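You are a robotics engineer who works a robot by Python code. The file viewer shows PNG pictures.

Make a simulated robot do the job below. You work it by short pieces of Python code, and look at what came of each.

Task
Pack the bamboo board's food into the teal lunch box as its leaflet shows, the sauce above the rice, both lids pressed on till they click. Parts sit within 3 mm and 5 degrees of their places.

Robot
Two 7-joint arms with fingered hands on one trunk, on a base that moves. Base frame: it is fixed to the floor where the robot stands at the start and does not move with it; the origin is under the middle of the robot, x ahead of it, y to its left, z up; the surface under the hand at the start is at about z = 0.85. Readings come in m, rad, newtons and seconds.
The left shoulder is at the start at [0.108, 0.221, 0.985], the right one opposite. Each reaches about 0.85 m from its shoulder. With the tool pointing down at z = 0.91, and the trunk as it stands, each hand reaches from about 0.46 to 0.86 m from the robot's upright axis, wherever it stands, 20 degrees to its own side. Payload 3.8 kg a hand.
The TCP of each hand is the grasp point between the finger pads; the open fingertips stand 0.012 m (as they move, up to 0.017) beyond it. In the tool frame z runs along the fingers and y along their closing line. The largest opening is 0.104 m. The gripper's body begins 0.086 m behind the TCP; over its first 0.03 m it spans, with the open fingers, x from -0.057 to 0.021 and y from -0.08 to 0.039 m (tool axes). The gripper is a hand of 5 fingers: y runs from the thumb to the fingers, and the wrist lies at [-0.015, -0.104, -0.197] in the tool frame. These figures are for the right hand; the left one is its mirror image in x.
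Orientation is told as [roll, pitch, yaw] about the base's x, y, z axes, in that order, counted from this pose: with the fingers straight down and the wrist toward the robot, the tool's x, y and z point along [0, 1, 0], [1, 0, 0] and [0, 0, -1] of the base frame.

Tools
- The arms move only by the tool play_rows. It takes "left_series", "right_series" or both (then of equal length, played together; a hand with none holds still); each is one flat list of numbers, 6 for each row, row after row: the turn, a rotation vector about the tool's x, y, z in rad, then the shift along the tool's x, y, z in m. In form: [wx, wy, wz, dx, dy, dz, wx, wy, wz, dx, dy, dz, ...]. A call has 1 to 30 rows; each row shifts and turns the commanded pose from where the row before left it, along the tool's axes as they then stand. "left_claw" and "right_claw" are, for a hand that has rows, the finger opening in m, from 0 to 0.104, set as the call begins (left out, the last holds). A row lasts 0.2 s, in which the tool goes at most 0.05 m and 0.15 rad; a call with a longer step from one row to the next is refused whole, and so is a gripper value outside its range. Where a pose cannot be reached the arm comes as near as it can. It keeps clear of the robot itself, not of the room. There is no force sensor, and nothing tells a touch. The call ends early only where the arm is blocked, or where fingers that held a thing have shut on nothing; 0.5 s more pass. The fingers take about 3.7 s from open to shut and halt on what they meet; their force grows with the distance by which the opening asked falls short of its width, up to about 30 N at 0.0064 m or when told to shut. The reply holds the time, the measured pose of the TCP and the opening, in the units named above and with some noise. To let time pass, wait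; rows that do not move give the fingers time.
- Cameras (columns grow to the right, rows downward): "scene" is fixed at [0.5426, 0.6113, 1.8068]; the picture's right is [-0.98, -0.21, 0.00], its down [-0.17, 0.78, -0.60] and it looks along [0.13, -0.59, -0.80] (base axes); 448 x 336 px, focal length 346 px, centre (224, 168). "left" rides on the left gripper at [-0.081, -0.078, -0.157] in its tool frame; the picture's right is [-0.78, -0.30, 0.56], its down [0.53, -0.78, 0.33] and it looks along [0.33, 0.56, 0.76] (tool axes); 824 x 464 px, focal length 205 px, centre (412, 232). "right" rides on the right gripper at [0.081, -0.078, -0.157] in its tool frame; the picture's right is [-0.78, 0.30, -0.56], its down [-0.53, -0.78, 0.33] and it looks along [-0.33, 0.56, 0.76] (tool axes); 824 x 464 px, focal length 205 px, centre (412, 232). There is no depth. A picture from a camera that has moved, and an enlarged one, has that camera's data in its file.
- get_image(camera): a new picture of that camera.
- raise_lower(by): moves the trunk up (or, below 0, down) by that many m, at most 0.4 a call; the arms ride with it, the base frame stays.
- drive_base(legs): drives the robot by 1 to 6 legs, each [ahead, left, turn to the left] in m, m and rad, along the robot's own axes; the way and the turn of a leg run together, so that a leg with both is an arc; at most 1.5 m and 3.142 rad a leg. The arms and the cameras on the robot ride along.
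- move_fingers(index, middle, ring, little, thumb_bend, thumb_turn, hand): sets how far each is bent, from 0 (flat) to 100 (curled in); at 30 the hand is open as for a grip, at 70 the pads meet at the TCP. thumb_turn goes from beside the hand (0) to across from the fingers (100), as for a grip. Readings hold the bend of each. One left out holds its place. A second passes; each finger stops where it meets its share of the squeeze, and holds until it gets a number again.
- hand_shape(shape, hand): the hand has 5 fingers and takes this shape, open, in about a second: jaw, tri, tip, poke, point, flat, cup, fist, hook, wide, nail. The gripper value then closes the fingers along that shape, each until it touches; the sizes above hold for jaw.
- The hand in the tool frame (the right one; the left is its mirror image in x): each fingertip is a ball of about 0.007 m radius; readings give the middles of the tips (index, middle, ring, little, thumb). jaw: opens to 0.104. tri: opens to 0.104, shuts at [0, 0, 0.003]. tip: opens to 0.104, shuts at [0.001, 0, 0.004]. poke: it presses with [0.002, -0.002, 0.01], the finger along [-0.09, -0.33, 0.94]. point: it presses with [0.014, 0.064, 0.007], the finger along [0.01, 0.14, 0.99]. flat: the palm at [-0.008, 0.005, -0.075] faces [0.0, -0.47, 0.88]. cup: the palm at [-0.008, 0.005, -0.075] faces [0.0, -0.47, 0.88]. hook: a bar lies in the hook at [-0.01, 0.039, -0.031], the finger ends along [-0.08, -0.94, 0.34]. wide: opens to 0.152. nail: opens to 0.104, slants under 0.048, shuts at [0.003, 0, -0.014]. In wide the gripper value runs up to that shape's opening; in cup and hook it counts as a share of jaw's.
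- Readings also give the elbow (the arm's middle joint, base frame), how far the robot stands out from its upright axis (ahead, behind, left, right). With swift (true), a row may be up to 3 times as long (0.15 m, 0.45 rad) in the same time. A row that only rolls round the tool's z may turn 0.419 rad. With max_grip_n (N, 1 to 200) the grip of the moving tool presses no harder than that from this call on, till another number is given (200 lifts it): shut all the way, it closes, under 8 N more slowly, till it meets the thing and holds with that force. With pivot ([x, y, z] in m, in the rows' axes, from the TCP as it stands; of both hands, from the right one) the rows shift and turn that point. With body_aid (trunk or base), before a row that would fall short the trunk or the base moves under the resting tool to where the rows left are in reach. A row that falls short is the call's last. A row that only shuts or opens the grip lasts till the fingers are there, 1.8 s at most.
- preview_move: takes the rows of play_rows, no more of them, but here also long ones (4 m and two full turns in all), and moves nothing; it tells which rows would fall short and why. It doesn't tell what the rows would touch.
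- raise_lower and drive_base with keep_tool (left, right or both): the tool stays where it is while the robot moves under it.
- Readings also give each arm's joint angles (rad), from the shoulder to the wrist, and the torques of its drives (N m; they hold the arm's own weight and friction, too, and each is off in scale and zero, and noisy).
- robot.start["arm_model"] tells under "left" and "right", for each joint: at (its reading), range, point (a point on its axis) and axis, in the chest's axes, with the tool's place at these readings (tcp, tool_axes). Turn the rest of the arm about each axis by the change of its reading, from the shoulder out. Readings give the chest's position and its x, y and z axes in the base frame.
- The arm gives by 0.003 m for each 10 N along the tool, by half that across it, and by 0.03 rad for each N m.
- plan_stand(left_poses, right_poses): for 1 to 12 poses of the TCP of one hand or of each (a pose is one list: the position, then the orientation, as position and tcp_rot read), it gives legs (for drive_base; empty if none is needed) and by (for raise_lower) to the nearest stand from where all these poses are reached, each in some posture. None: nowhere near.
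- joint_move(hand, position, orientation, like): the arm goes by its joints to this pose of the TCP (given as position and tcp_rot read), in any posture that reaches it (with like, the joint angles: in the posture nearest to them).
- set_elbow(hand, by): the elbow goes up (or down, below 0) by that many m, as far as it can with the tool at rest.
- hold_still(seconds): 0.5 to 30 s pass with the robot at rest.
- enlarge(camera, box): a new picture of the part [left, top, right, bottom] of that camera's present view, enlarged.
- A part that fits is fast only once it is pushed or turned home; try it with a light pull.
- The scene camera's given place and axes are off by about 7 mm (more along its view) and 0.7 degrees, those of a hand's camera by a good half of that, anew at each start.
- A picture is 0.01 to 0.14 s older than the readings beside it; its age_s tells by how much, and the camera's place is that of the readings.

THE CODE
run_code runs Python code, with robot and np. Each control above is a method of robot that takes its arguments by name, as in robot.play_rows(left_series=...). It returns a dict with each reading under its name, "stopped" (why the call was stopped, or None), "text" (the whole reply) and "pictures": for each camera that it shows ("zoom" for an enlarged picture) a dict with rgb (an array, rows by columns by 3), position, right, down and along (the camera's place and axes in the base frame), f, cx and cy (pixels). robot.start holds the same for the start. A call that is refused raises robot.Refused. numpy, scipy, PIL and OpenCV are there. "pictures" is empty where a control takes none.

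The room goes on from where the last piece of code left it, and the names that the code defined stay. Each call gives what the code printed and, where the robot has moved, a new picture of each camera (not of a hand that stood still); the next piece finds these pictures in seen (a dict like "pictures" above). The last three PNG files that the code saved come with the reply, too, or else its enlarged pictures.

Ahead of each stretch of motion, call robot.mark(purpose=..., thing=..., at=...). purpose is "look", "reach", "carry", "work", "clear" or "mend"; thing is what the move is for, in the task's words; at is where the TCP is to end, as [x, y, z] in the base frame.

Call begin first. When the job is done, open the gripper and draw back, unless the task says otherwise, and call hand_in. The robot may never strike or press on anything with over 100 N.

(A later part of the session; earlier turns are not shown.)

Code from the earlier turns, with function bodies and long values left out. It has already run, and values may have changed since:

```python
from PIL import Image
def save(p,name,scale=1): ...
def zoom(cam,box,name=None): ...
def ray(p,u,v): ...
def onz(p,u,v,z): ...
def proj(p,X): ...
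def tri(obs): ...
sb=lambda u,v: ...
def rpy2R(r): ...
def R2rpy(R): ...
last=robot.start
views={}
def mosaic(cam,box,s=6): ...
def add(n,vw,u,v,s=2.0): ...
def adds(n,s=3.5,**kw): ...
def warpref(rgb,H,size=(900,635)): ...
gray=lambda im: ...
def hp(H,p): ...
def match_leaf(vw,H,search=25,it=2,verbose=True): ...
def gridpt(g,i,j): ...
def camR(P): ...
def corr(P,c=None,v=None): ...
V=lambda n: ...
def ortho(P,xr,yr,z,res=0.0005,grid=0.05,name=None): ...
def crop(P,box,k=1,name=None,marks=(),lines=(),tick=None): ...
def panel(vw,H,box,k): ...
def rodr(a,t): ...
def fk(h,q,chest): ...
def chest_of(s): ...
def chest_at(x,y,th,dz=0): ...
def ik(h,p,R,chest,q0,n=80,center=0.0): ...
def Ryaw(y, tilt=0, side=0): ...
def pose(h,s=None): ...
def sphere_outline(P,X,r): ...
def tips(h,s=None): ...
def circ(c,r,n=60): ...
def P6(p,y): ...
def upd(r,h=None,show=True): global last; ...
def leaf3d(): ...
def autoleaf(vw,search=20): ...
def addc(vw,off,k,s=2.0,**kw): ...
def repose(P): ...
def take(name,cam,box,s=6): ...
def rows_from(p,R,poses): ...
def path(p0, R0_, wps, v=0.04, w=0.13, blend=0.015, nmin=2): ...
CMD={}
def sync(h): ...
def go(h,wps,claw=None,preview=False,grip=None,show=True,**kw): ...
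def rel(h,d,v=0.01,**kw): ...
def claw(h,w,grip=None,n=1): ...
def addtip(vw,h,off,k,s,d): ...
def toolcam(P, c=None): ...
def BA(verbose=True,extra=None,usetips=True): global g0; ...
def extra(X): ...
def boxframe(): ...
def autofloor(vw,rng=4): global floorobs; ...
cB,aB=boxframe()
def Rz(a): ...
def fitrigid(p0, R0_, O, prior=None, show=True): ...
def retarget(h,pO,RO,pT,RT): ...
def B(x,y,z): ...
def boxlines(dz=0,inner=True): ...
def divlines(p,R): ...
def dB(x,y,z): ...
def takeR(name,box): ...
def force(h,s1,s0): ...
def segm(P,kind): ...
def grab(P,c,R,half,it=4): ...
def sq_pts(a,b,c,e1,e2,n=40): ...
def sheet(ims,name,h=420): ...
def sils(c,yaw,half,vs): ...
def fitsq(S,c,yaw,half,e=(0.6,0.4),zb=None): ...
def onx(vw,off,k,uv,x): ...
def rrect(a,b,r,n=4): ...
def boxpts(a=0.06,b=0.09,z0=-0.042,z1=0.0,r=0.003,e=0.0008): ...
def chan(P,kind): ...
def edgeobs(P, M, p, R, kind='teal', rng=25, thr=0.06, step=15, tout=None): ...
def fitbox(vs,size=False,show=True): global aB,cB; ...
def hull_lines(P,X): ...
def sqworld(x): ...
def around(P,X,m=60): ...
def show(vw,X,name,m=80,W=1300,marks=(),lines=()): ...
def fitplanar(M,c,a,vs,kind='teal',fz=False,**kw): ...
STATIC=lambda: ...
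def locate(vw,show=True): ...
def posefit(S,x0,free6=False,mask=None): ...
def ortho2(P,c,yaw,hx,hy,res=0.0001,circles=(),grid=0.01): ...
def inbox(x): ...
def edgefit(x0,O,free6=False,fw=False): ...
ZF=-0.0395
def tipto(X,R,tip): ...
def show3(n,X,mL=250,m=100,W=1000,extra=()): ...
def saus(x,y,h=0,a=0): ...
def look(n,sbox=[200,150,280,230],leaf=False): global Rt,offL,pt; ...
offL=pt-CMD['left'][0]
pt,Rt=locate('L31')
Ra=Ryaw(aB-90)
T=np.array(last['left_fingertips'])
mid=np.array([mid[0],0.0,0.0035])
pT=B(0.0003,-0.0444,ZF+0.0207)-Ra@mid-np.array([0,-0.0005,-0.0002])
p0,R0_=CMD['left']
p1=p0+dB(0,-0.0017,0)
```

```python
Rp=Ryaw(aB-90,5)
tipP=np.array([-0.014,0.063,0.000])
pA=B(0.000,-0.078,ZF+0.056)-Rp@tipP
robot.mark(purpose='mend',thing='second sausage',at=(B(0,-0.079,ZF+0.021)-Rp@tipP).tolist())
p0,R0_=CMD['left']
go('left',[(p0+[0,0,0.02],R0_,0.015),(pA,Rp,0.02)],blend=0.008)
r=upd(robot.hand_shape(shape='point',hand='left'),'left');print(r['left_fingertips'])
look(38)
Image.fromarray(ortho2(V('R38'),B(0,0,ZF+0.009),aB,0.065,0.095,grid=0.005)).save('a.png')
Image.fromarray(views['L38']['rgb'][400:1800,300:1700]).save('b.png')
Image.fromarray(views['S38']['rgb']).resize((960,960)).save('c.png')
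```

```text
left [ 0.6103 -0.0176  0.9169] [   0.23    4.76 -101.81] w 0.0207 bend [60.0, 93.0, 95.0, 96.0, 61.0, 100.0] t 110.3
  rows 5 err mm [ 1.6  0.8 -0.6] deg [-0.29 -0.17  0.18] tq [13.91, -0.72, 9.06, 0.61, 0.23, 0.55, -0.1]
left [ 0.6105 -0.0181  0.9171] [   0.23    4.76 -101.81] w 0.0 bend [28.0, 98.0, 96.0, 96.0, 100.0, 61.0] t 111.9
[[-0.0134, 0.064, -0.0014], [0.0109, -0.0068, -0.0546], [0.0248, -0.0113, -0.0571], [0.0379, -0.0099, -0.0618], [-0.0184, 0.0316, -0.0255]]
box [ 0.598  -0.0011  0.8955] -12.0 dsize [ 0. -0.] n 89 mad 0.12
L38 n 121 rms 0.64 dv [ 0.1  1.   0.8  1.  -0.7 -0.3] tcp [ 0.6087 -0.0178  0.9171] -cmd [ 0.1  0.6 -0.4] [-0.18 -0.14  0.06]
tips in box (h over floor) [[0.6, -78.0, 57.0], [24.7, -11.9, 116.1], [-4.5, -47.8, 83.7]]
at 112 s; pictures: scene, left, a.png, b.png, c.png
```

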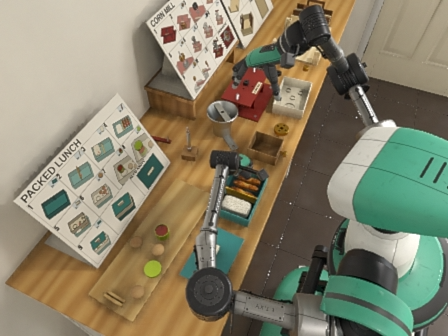

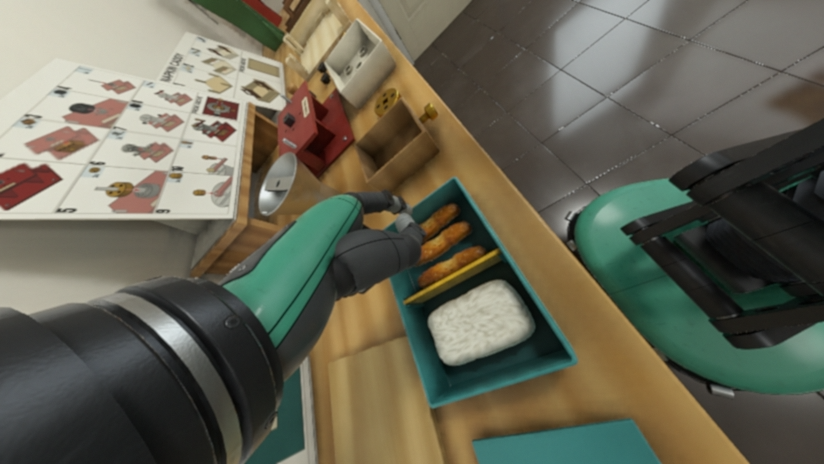

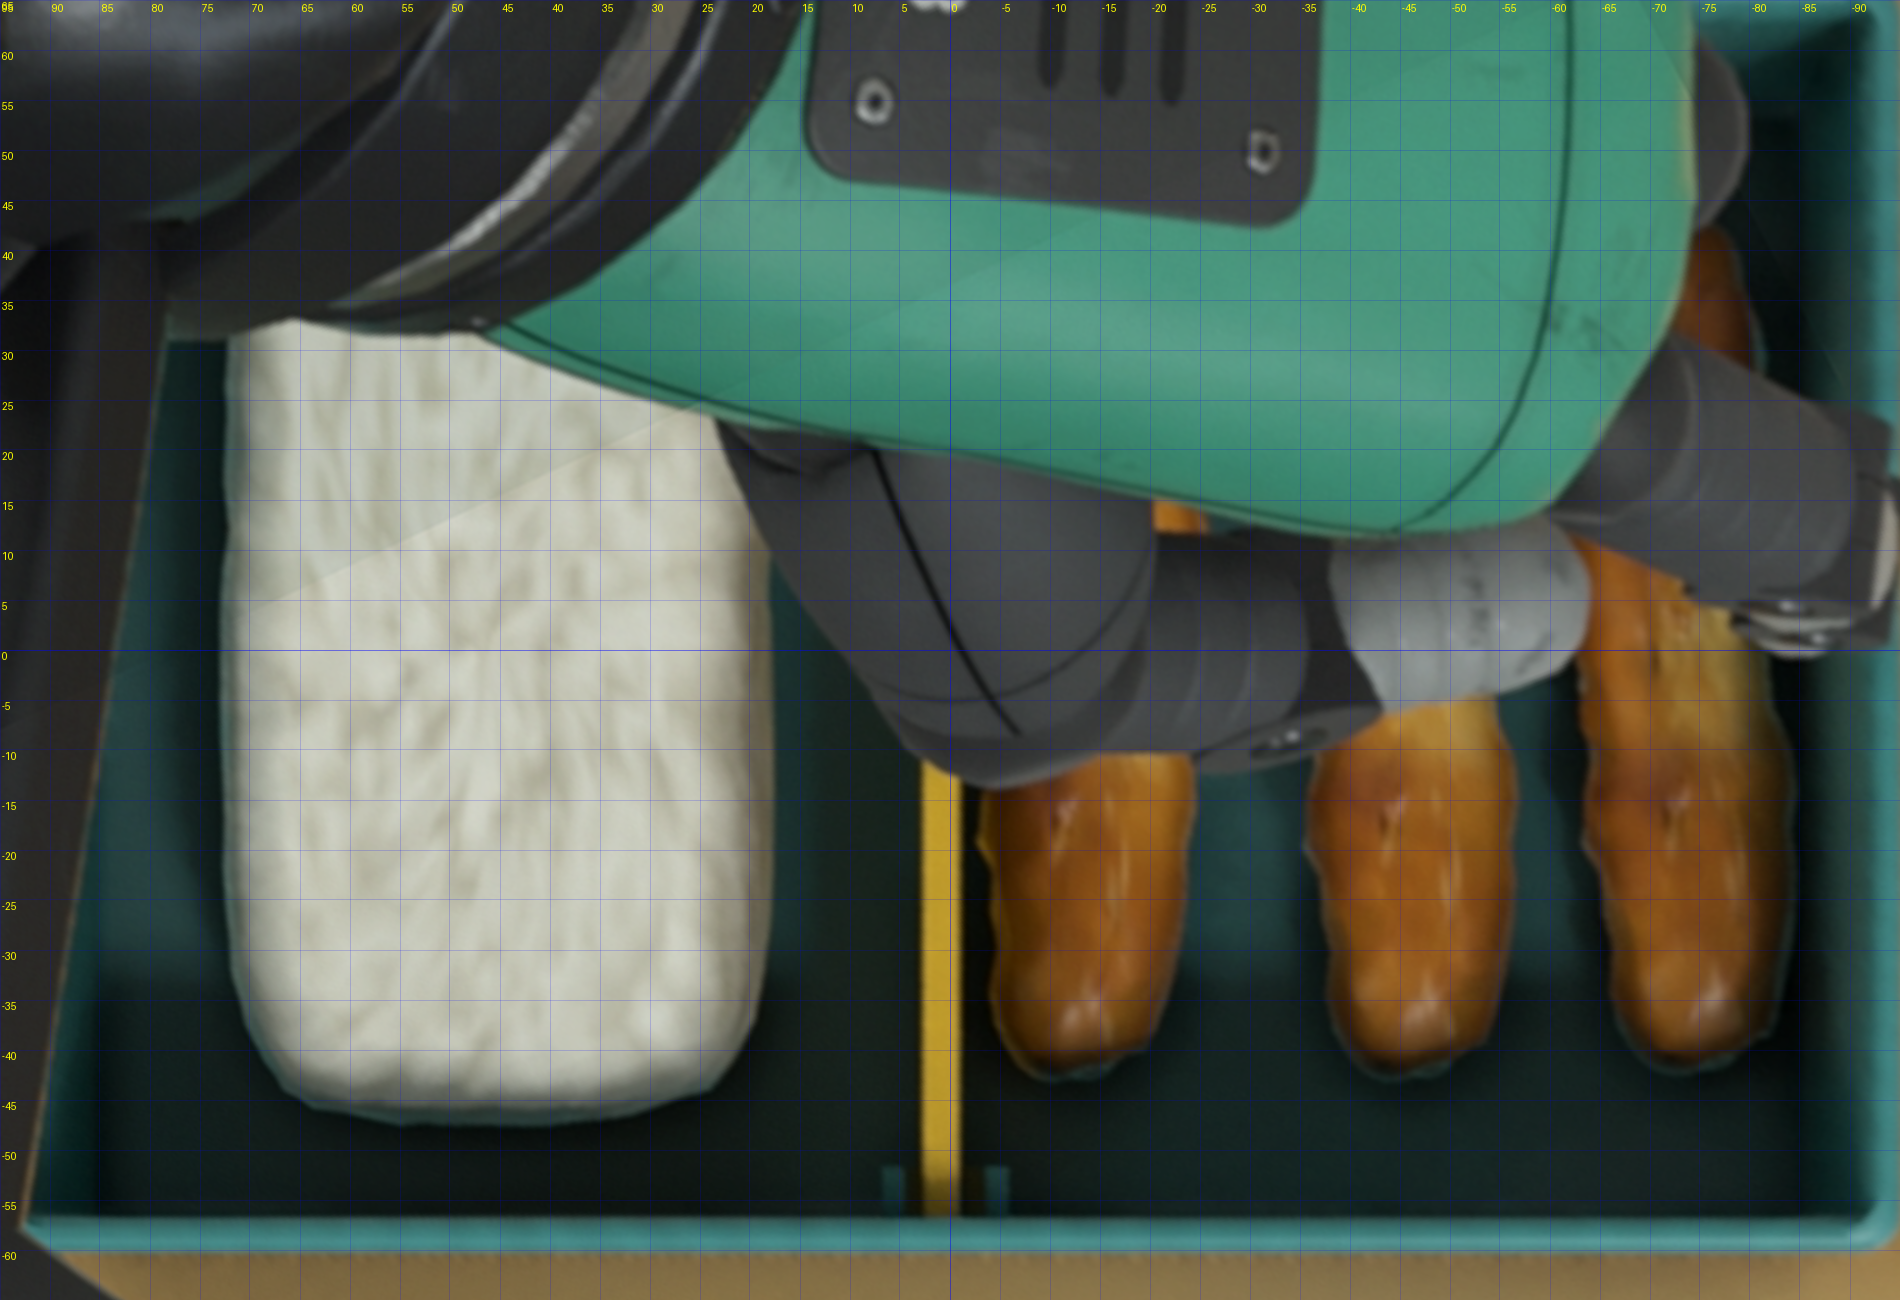

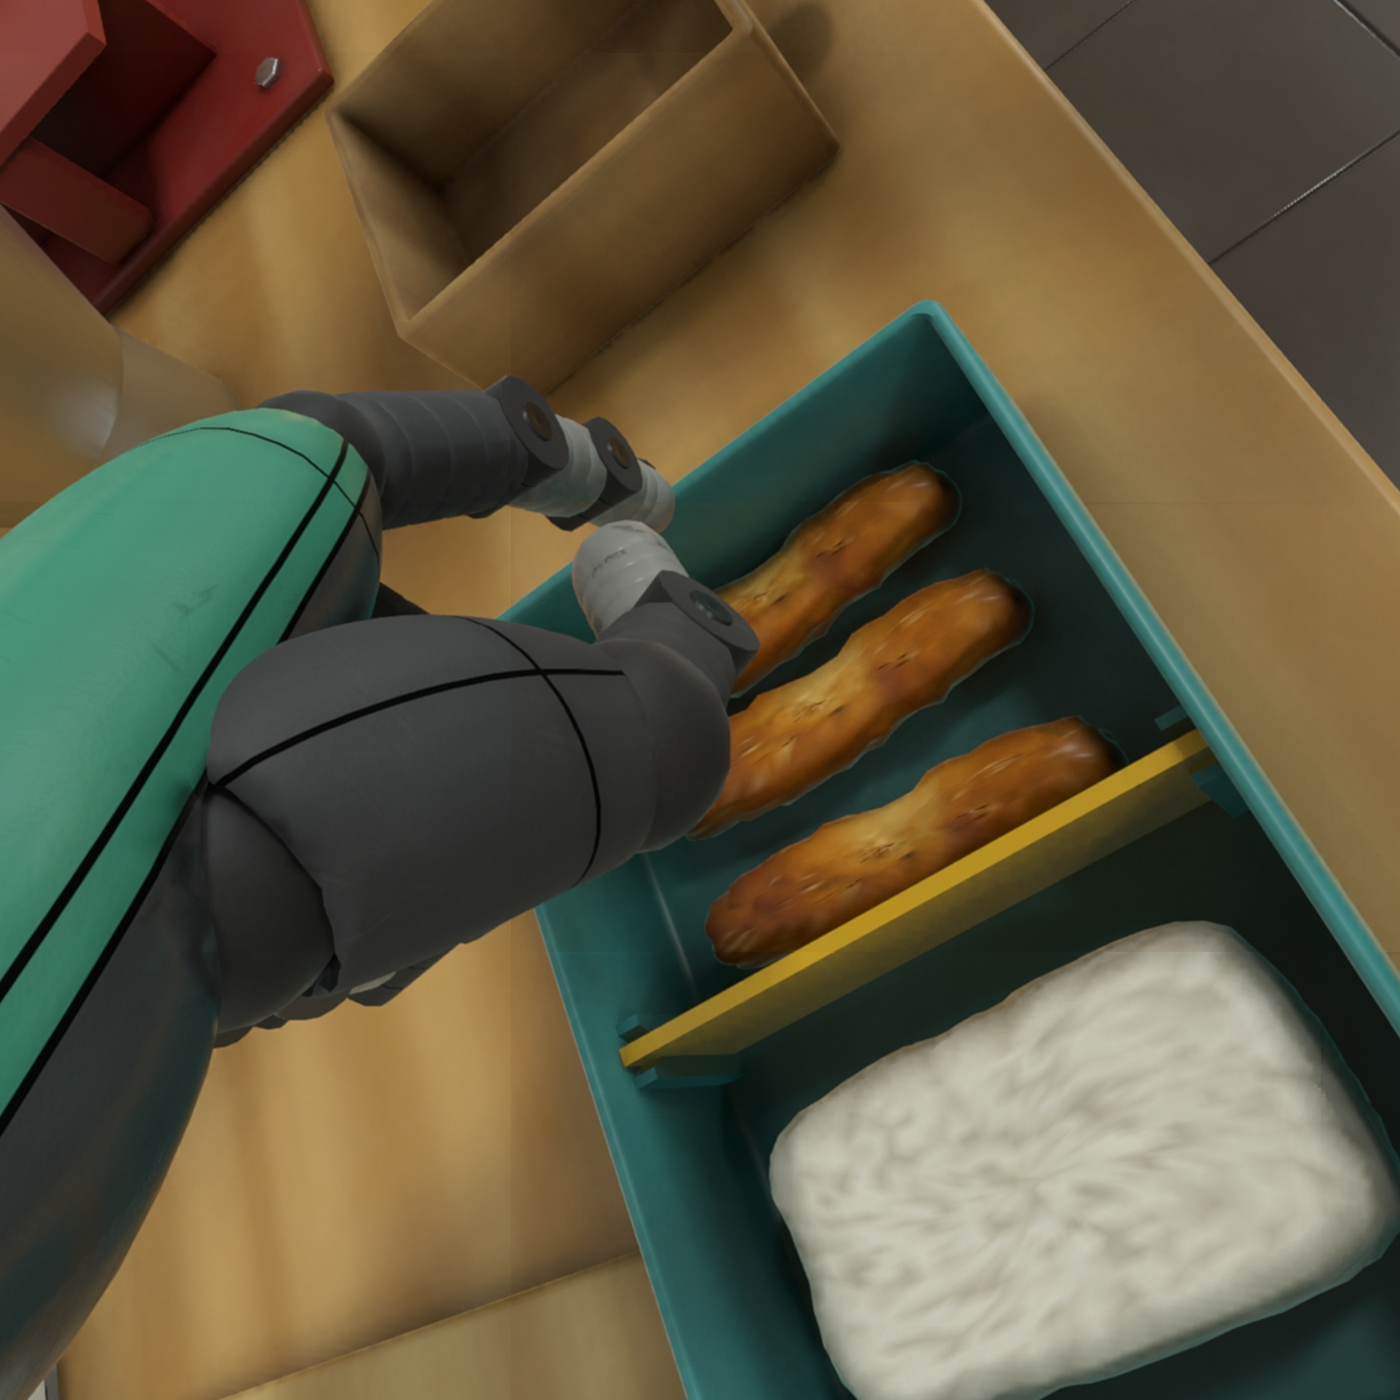

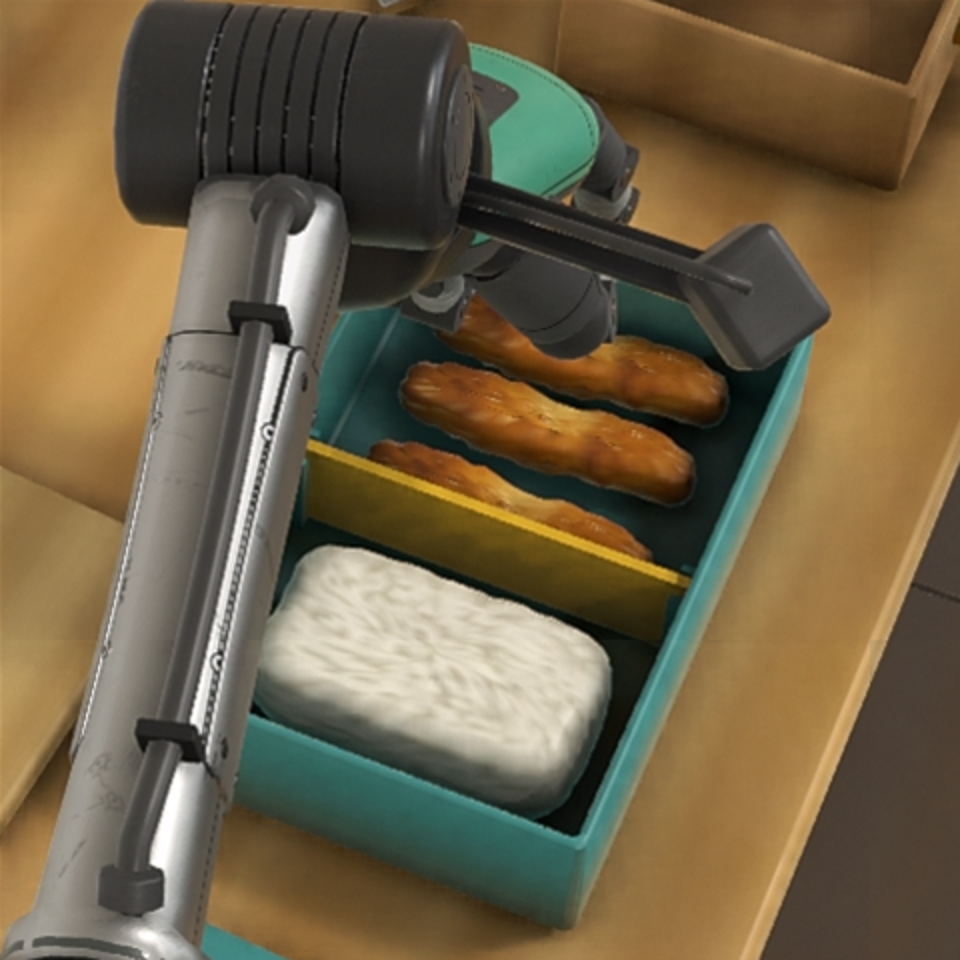

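```python
cB=np.array([0.5981,-0.0006,0.8955]);aB=-12.01
tipP=np.array([-0.0136,0.0635,-0.0007])
def look2(n,sbox=[200,150,280,230]):
    global pt,Rt,offL
    take('L%d'%n,'left',[250,60,720,464]);takeR('R%d'%n,[190,200,345,345]);take('S%d'%n,'scene',sbox)
    pt,Rt=locate('L%d'%n);offL=pt-CMD['left'][0]
    T=np.array(last['left_fingertips'])@Rt.T+pt;print('tips in box (h over floor)',(((T[[0,4]]-cB)@Rz(aB)-[0,0,ZF])*1000).round(1).tolist(),'nominal',(((Rt@tipP+pt-cB)@Rz(aB)-[0,0,ZF])*1000).round(1))
    Image.fromarray(ortho2(V('R%d'%n),B(0,0,ZF+0.009),aB,0.065,0.095,grid=0.005)).save('a.png')
    Image.fromarray(views['L%d'%n]['rgb'][500:1600,500:1600]).save('b.png')
    Image.fromarray(views['S%d'%n]['rgb']).resize((800,800)).save('c.png')
go('left',[(B(0,-0.0793,ZF+0.035)-Rp@tipP,Rp,0.012),(B(0,-0.0793,ZF+0.0212)-Rp@tipP,Rp,0.004)],blend=0.002)
look2(39)
```

```text
left [ 0.6081 -0.0186  0.8822] [   0.23    4.87 -102.1 ] w 0.0 bend [29.0, 100.0, 100.0, 100.0, 99.0, 87.0] t 113.6
  rows 6 err mm [0.  0.5 0.2] deg [-0.17 -0.2  -0.1 ] tq [13.7, -1.06, 8.95, 0.39, 0.33, 0.65, -0.1]
L39 n 97 rms 0.3 dv [-0.5 -0.7 -0.4  0.4 -0.5 -0.1] tcp [ 0.6078 -0.0185  0.8826] -cmd [-0.3  0.5  0.5] [-0.22 -0.17 -0.05]
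tips in box (h over floor) [[-0.9, -78.2, 20.9], [-3.6, -48.8, 51.4]] nominal [ -0.5 -78.9  21.9]
at 114 s; pictures: scene, left, a.png, b.png, c.png
```

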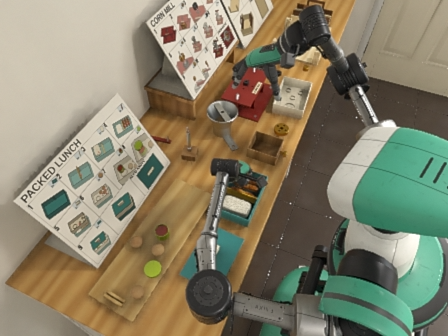

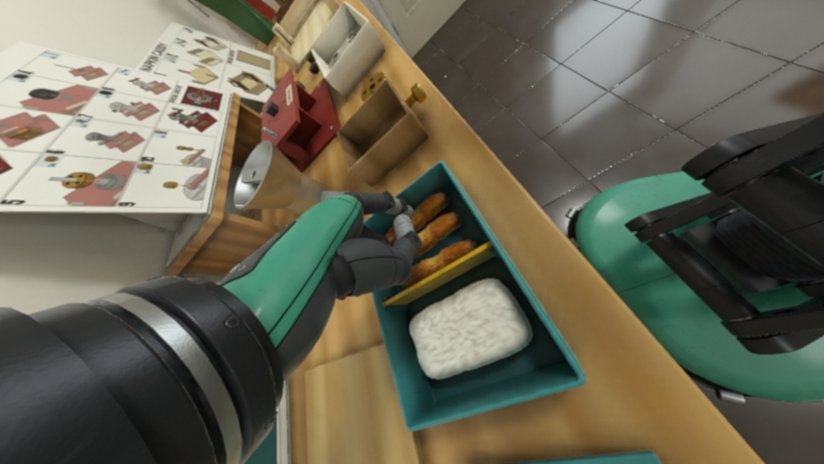

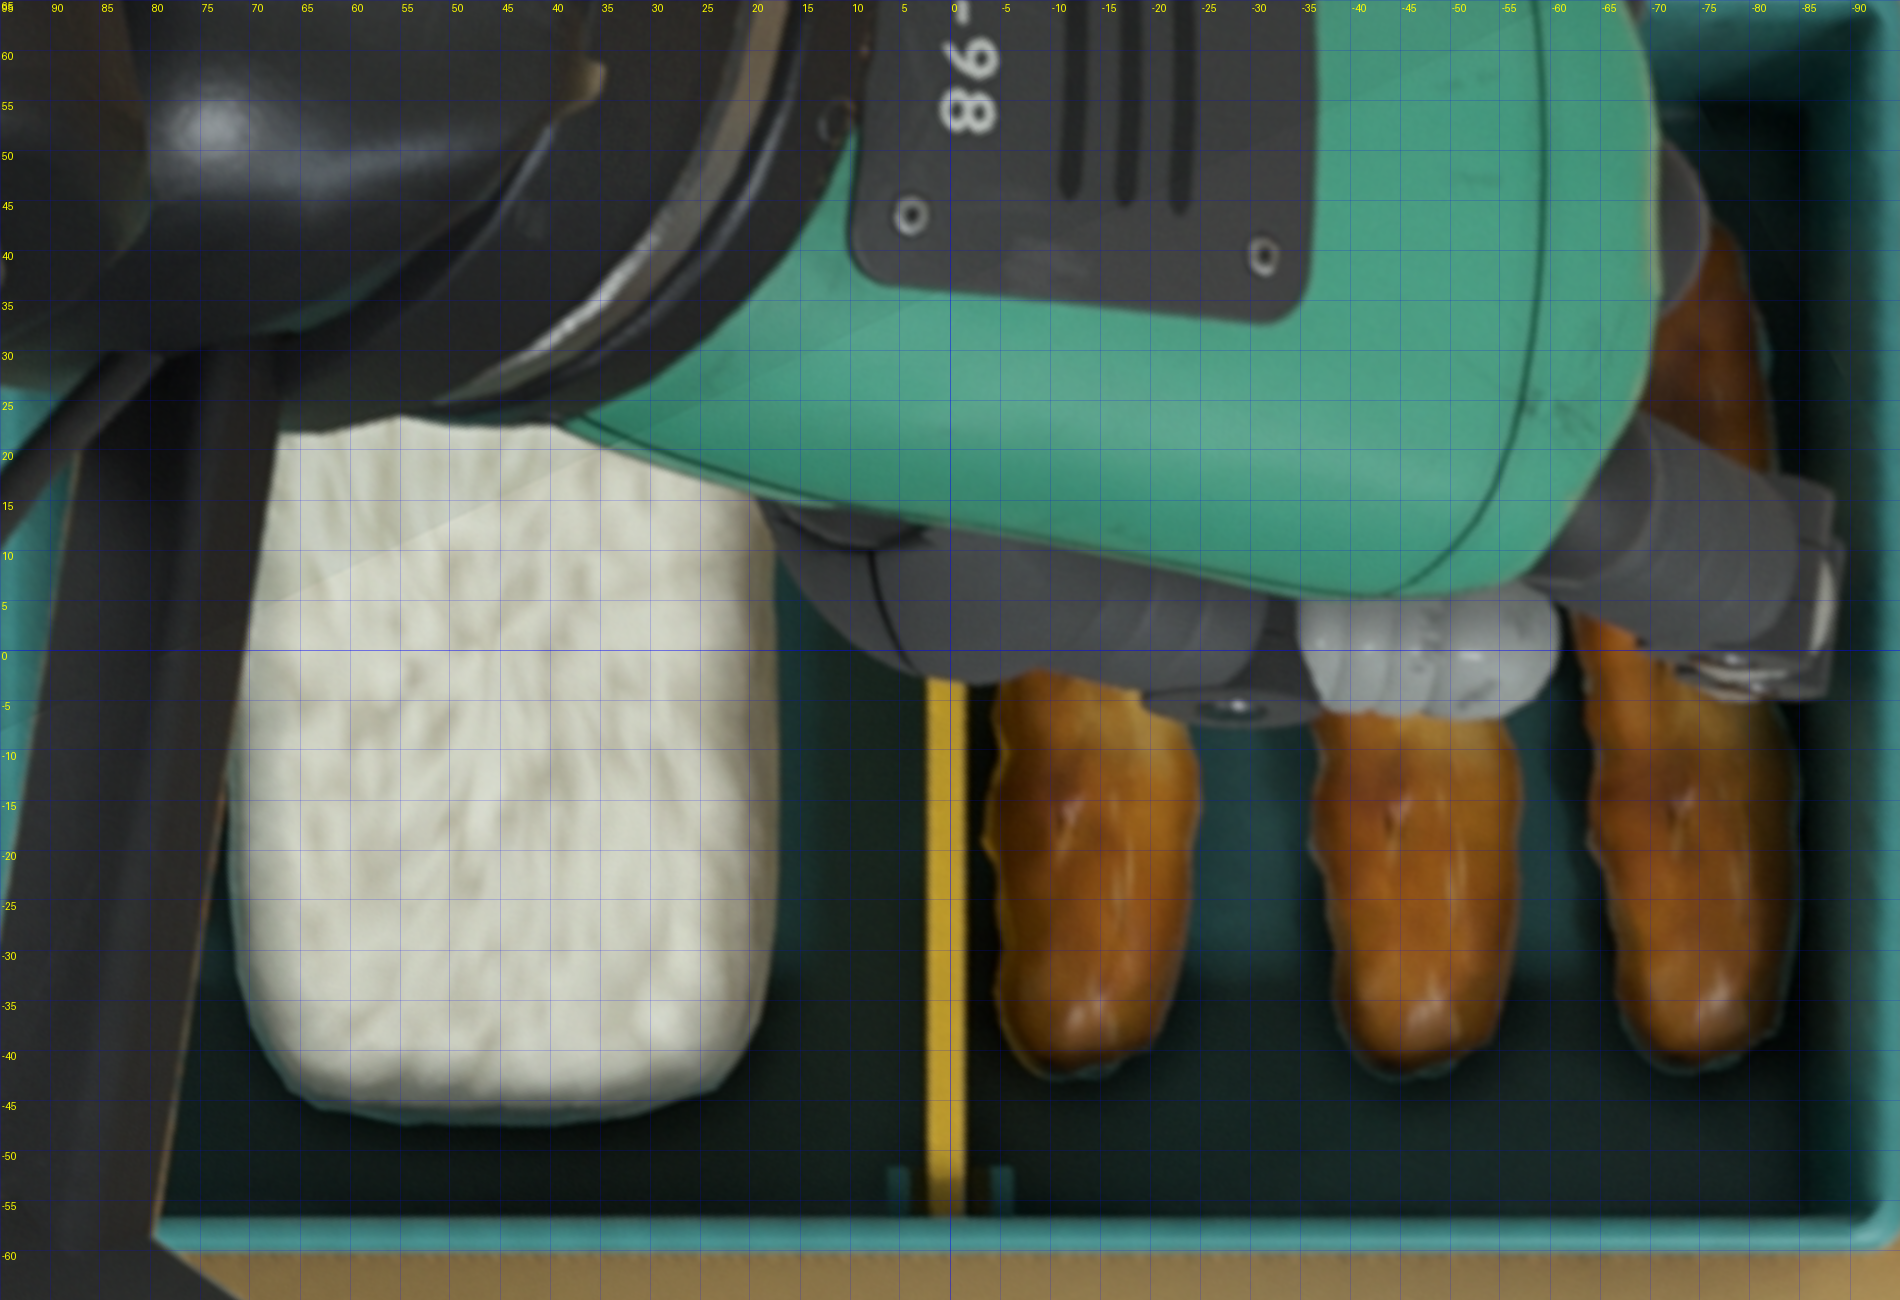

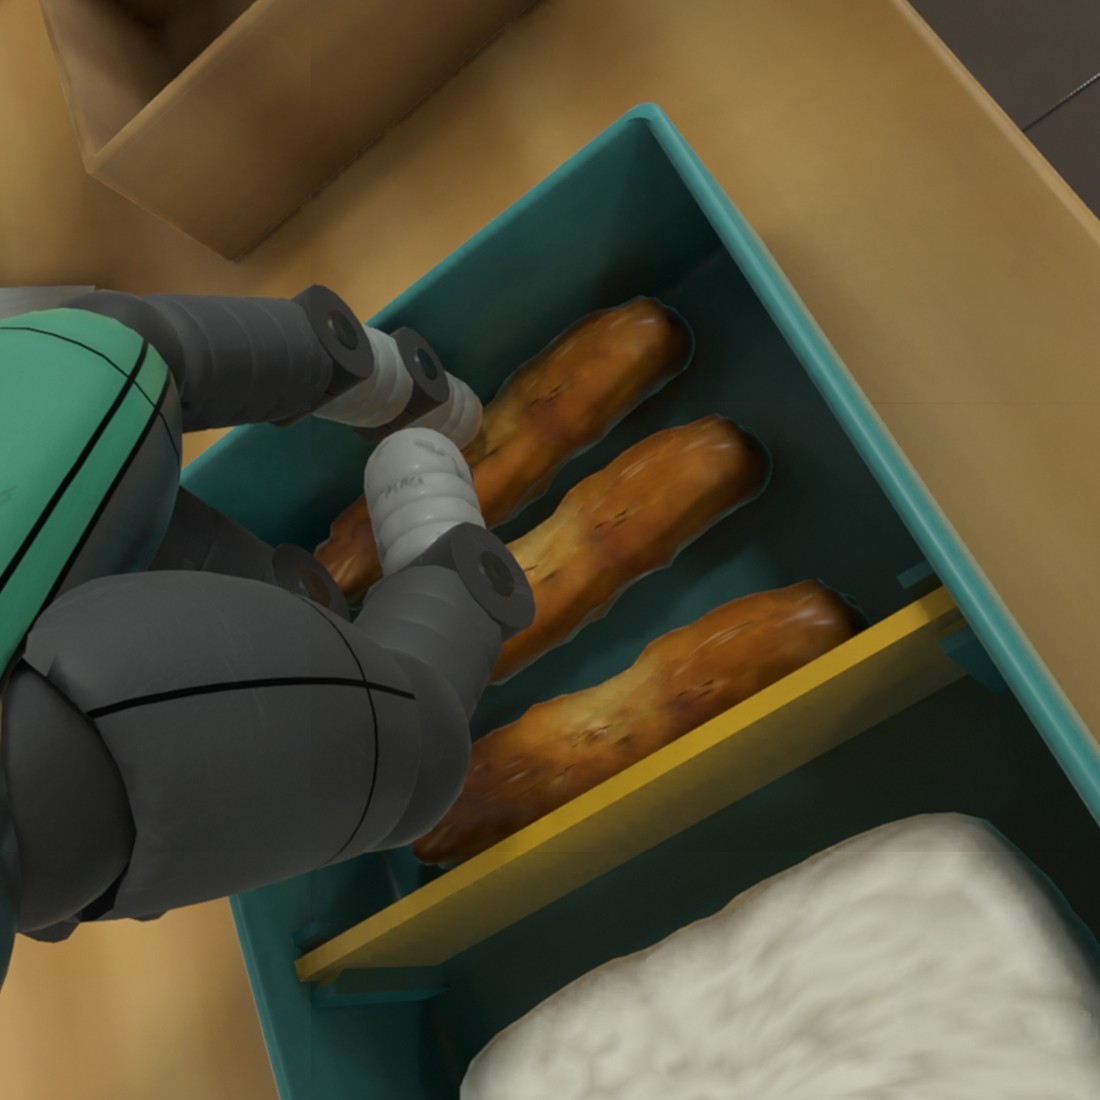

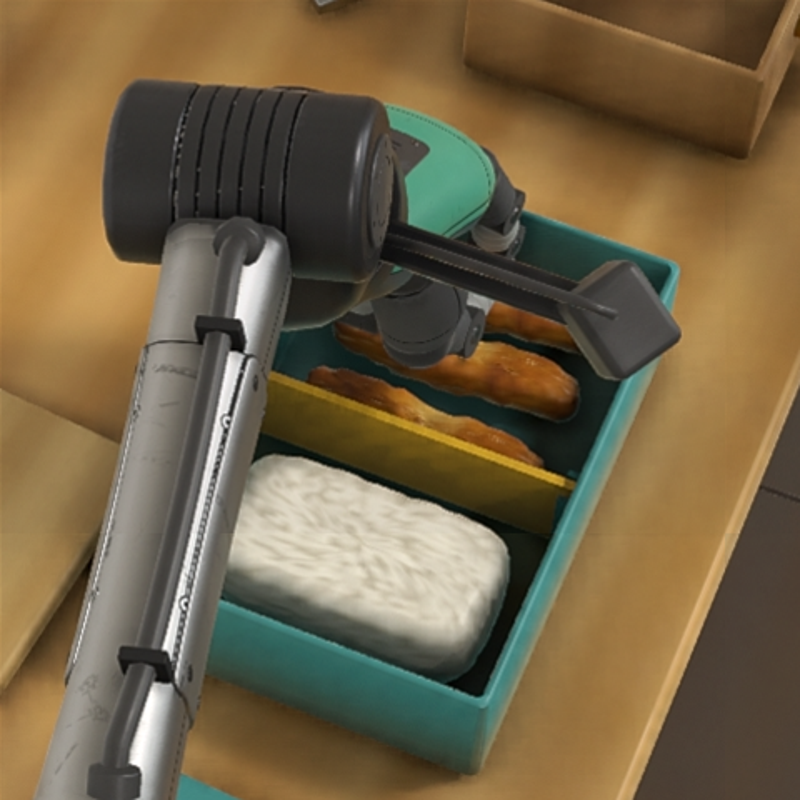

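```python
rel('left',dB(0,0,-0.002),v=0.003)
look2(40)
```

```text
left [ 0.6101 -0.0179  0.8803] [   0.23    4.81 -101.99] w 0.0 bend [29.0, 100.0, 100.0, 100.0, 99.0, 87.0] t 114.3
  rows 2 err mm [2.  1.2 0.3] deg [-0.23 -0.18  0.01] tq [13.69, -0.93, 8.52, 0.43, 0.17, 0.58, -0.11]
L40 n 100 rms 0.3 dv [ 0.4  0.1 -0.1  0.5 -1.4 -0.1] tcp [ 0.6085 -0.0189  0.8807] -cmd [0.4 0.2 0.7] [-0.29 -0.14  0.  ]
tips in box (h over floor) [[0.0, -78.4, 19.2], [-2.8, -49.0, 49.6]] nominal [  0.4 -79.1  20.1]
at 114 s; pictures: scene, a.png, b.png, c.png
```

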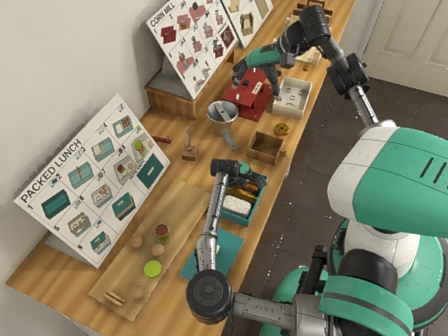

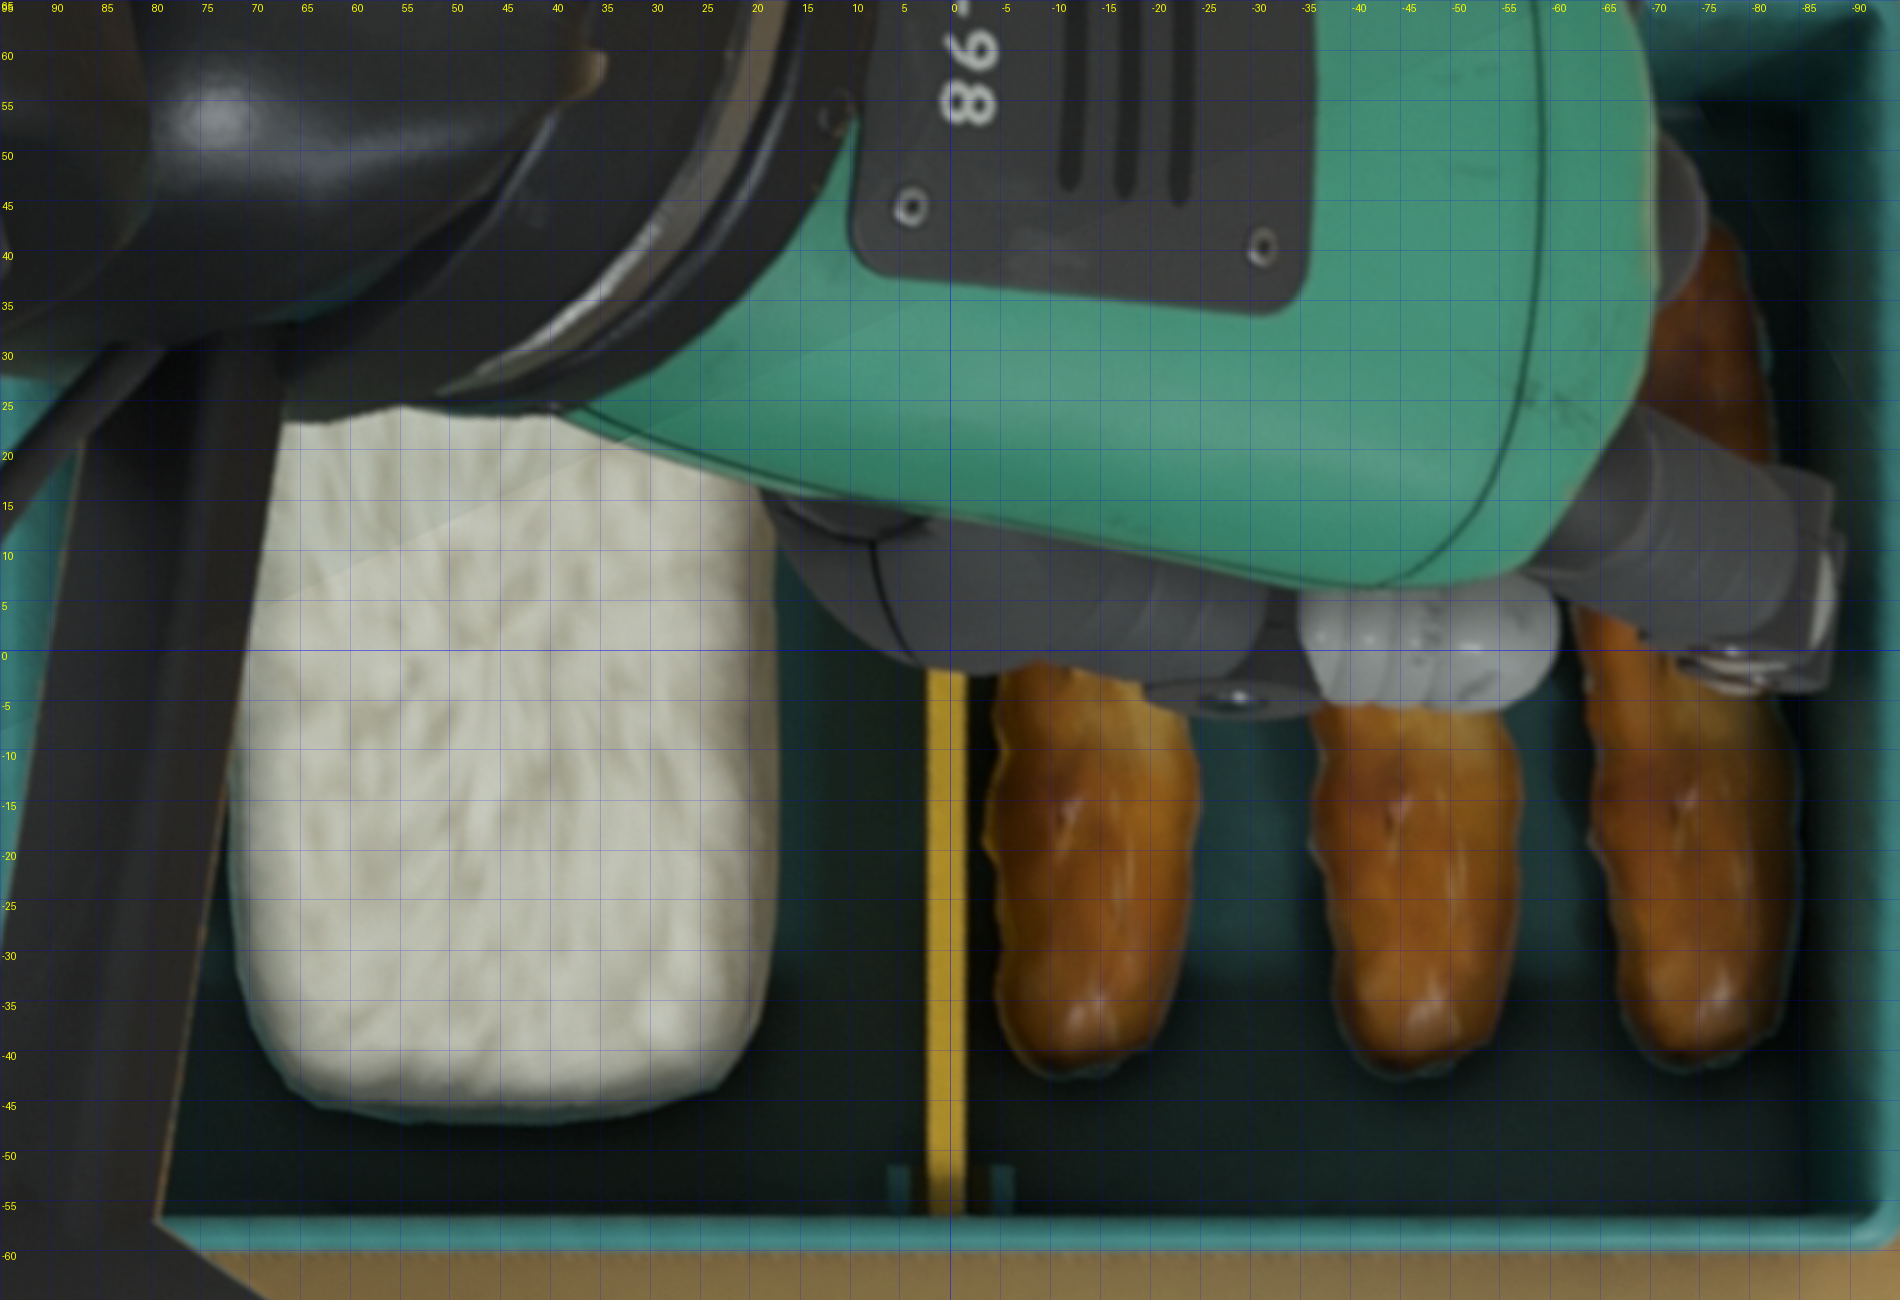

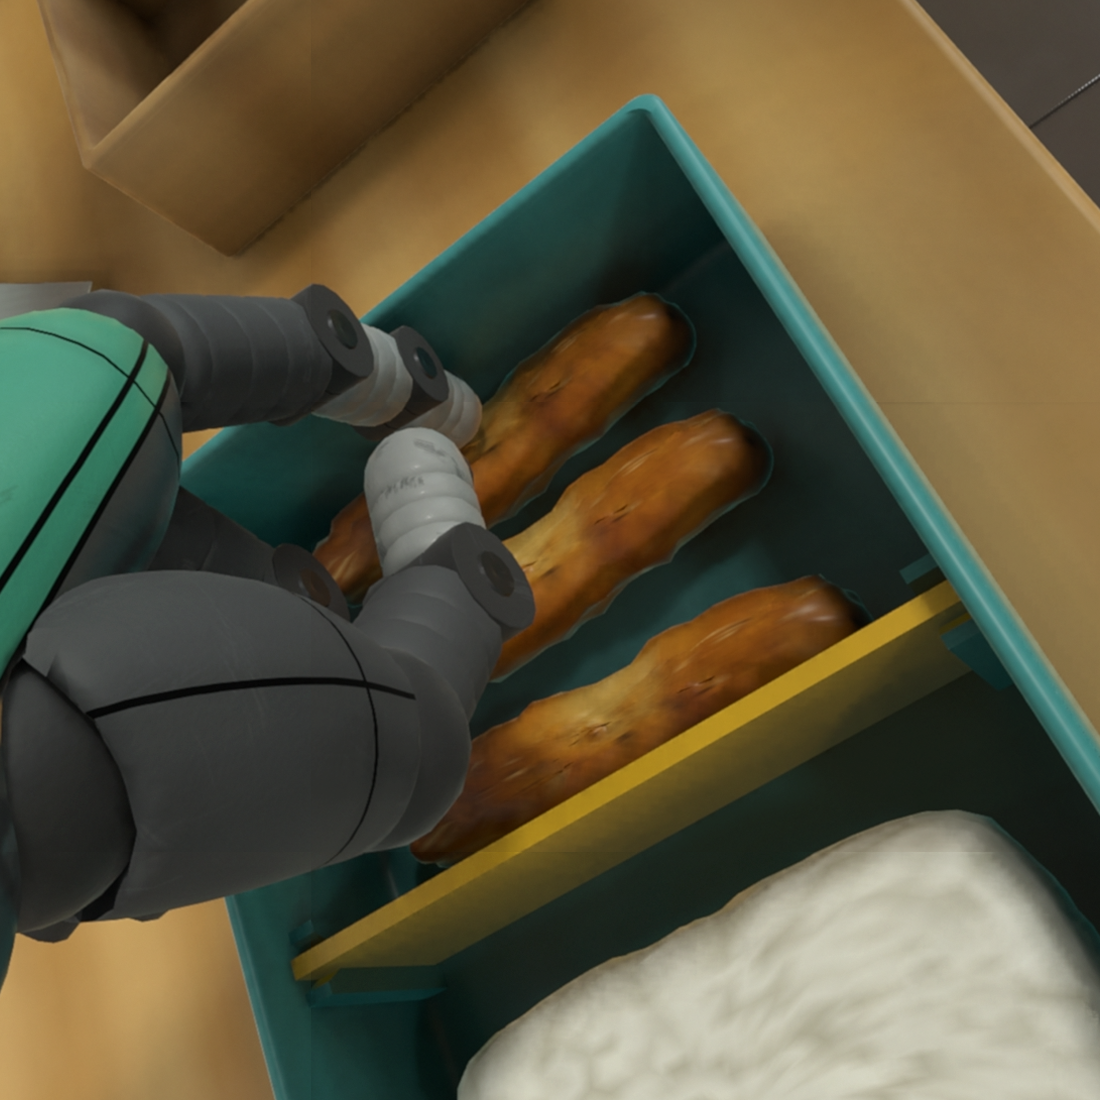

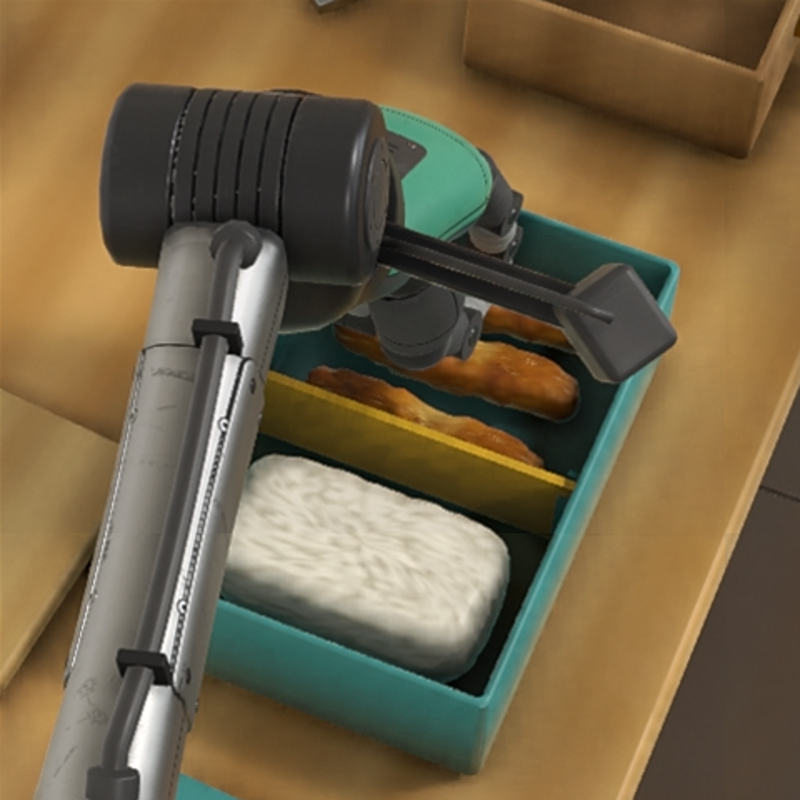

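```python
rel('left',dB(-0.0003,0.0032,-0.0003),v=0.002)
look2(41)
```

```text
left [ 0.6102 -0.0164  0.8804] [   0.23    4.7  -101.93] w 0.0 bend [28.0, 100.0, 100.0, 100.0, 99.0, 87.0] t 115.2
  rows 2 err mm [ 1.7 -0.5  0.7] deg [-0.34 -0.16  0.07] tq [13.56, -0.5, 8.05, 0.76, 0.28, 0.28, -0.09]
L41 n 102 rms 0.33 dv [ 0.4 -0.1 -0.3  1.1 -1.2 -0.4] tcp [ 0.6081 -0.0162  0.8807] -cmd [-0.4 -0.3  1. ] [-0.38 -0.11  0.06]
tips in box (h over floor) [[-1.0, -76.7, 19.4], [-3.7, -46.4, 49.6]] nominal [ -0.5 -76.5  20.2]
at 115 s; pictures: scene, a.png, b.png, c.png
```

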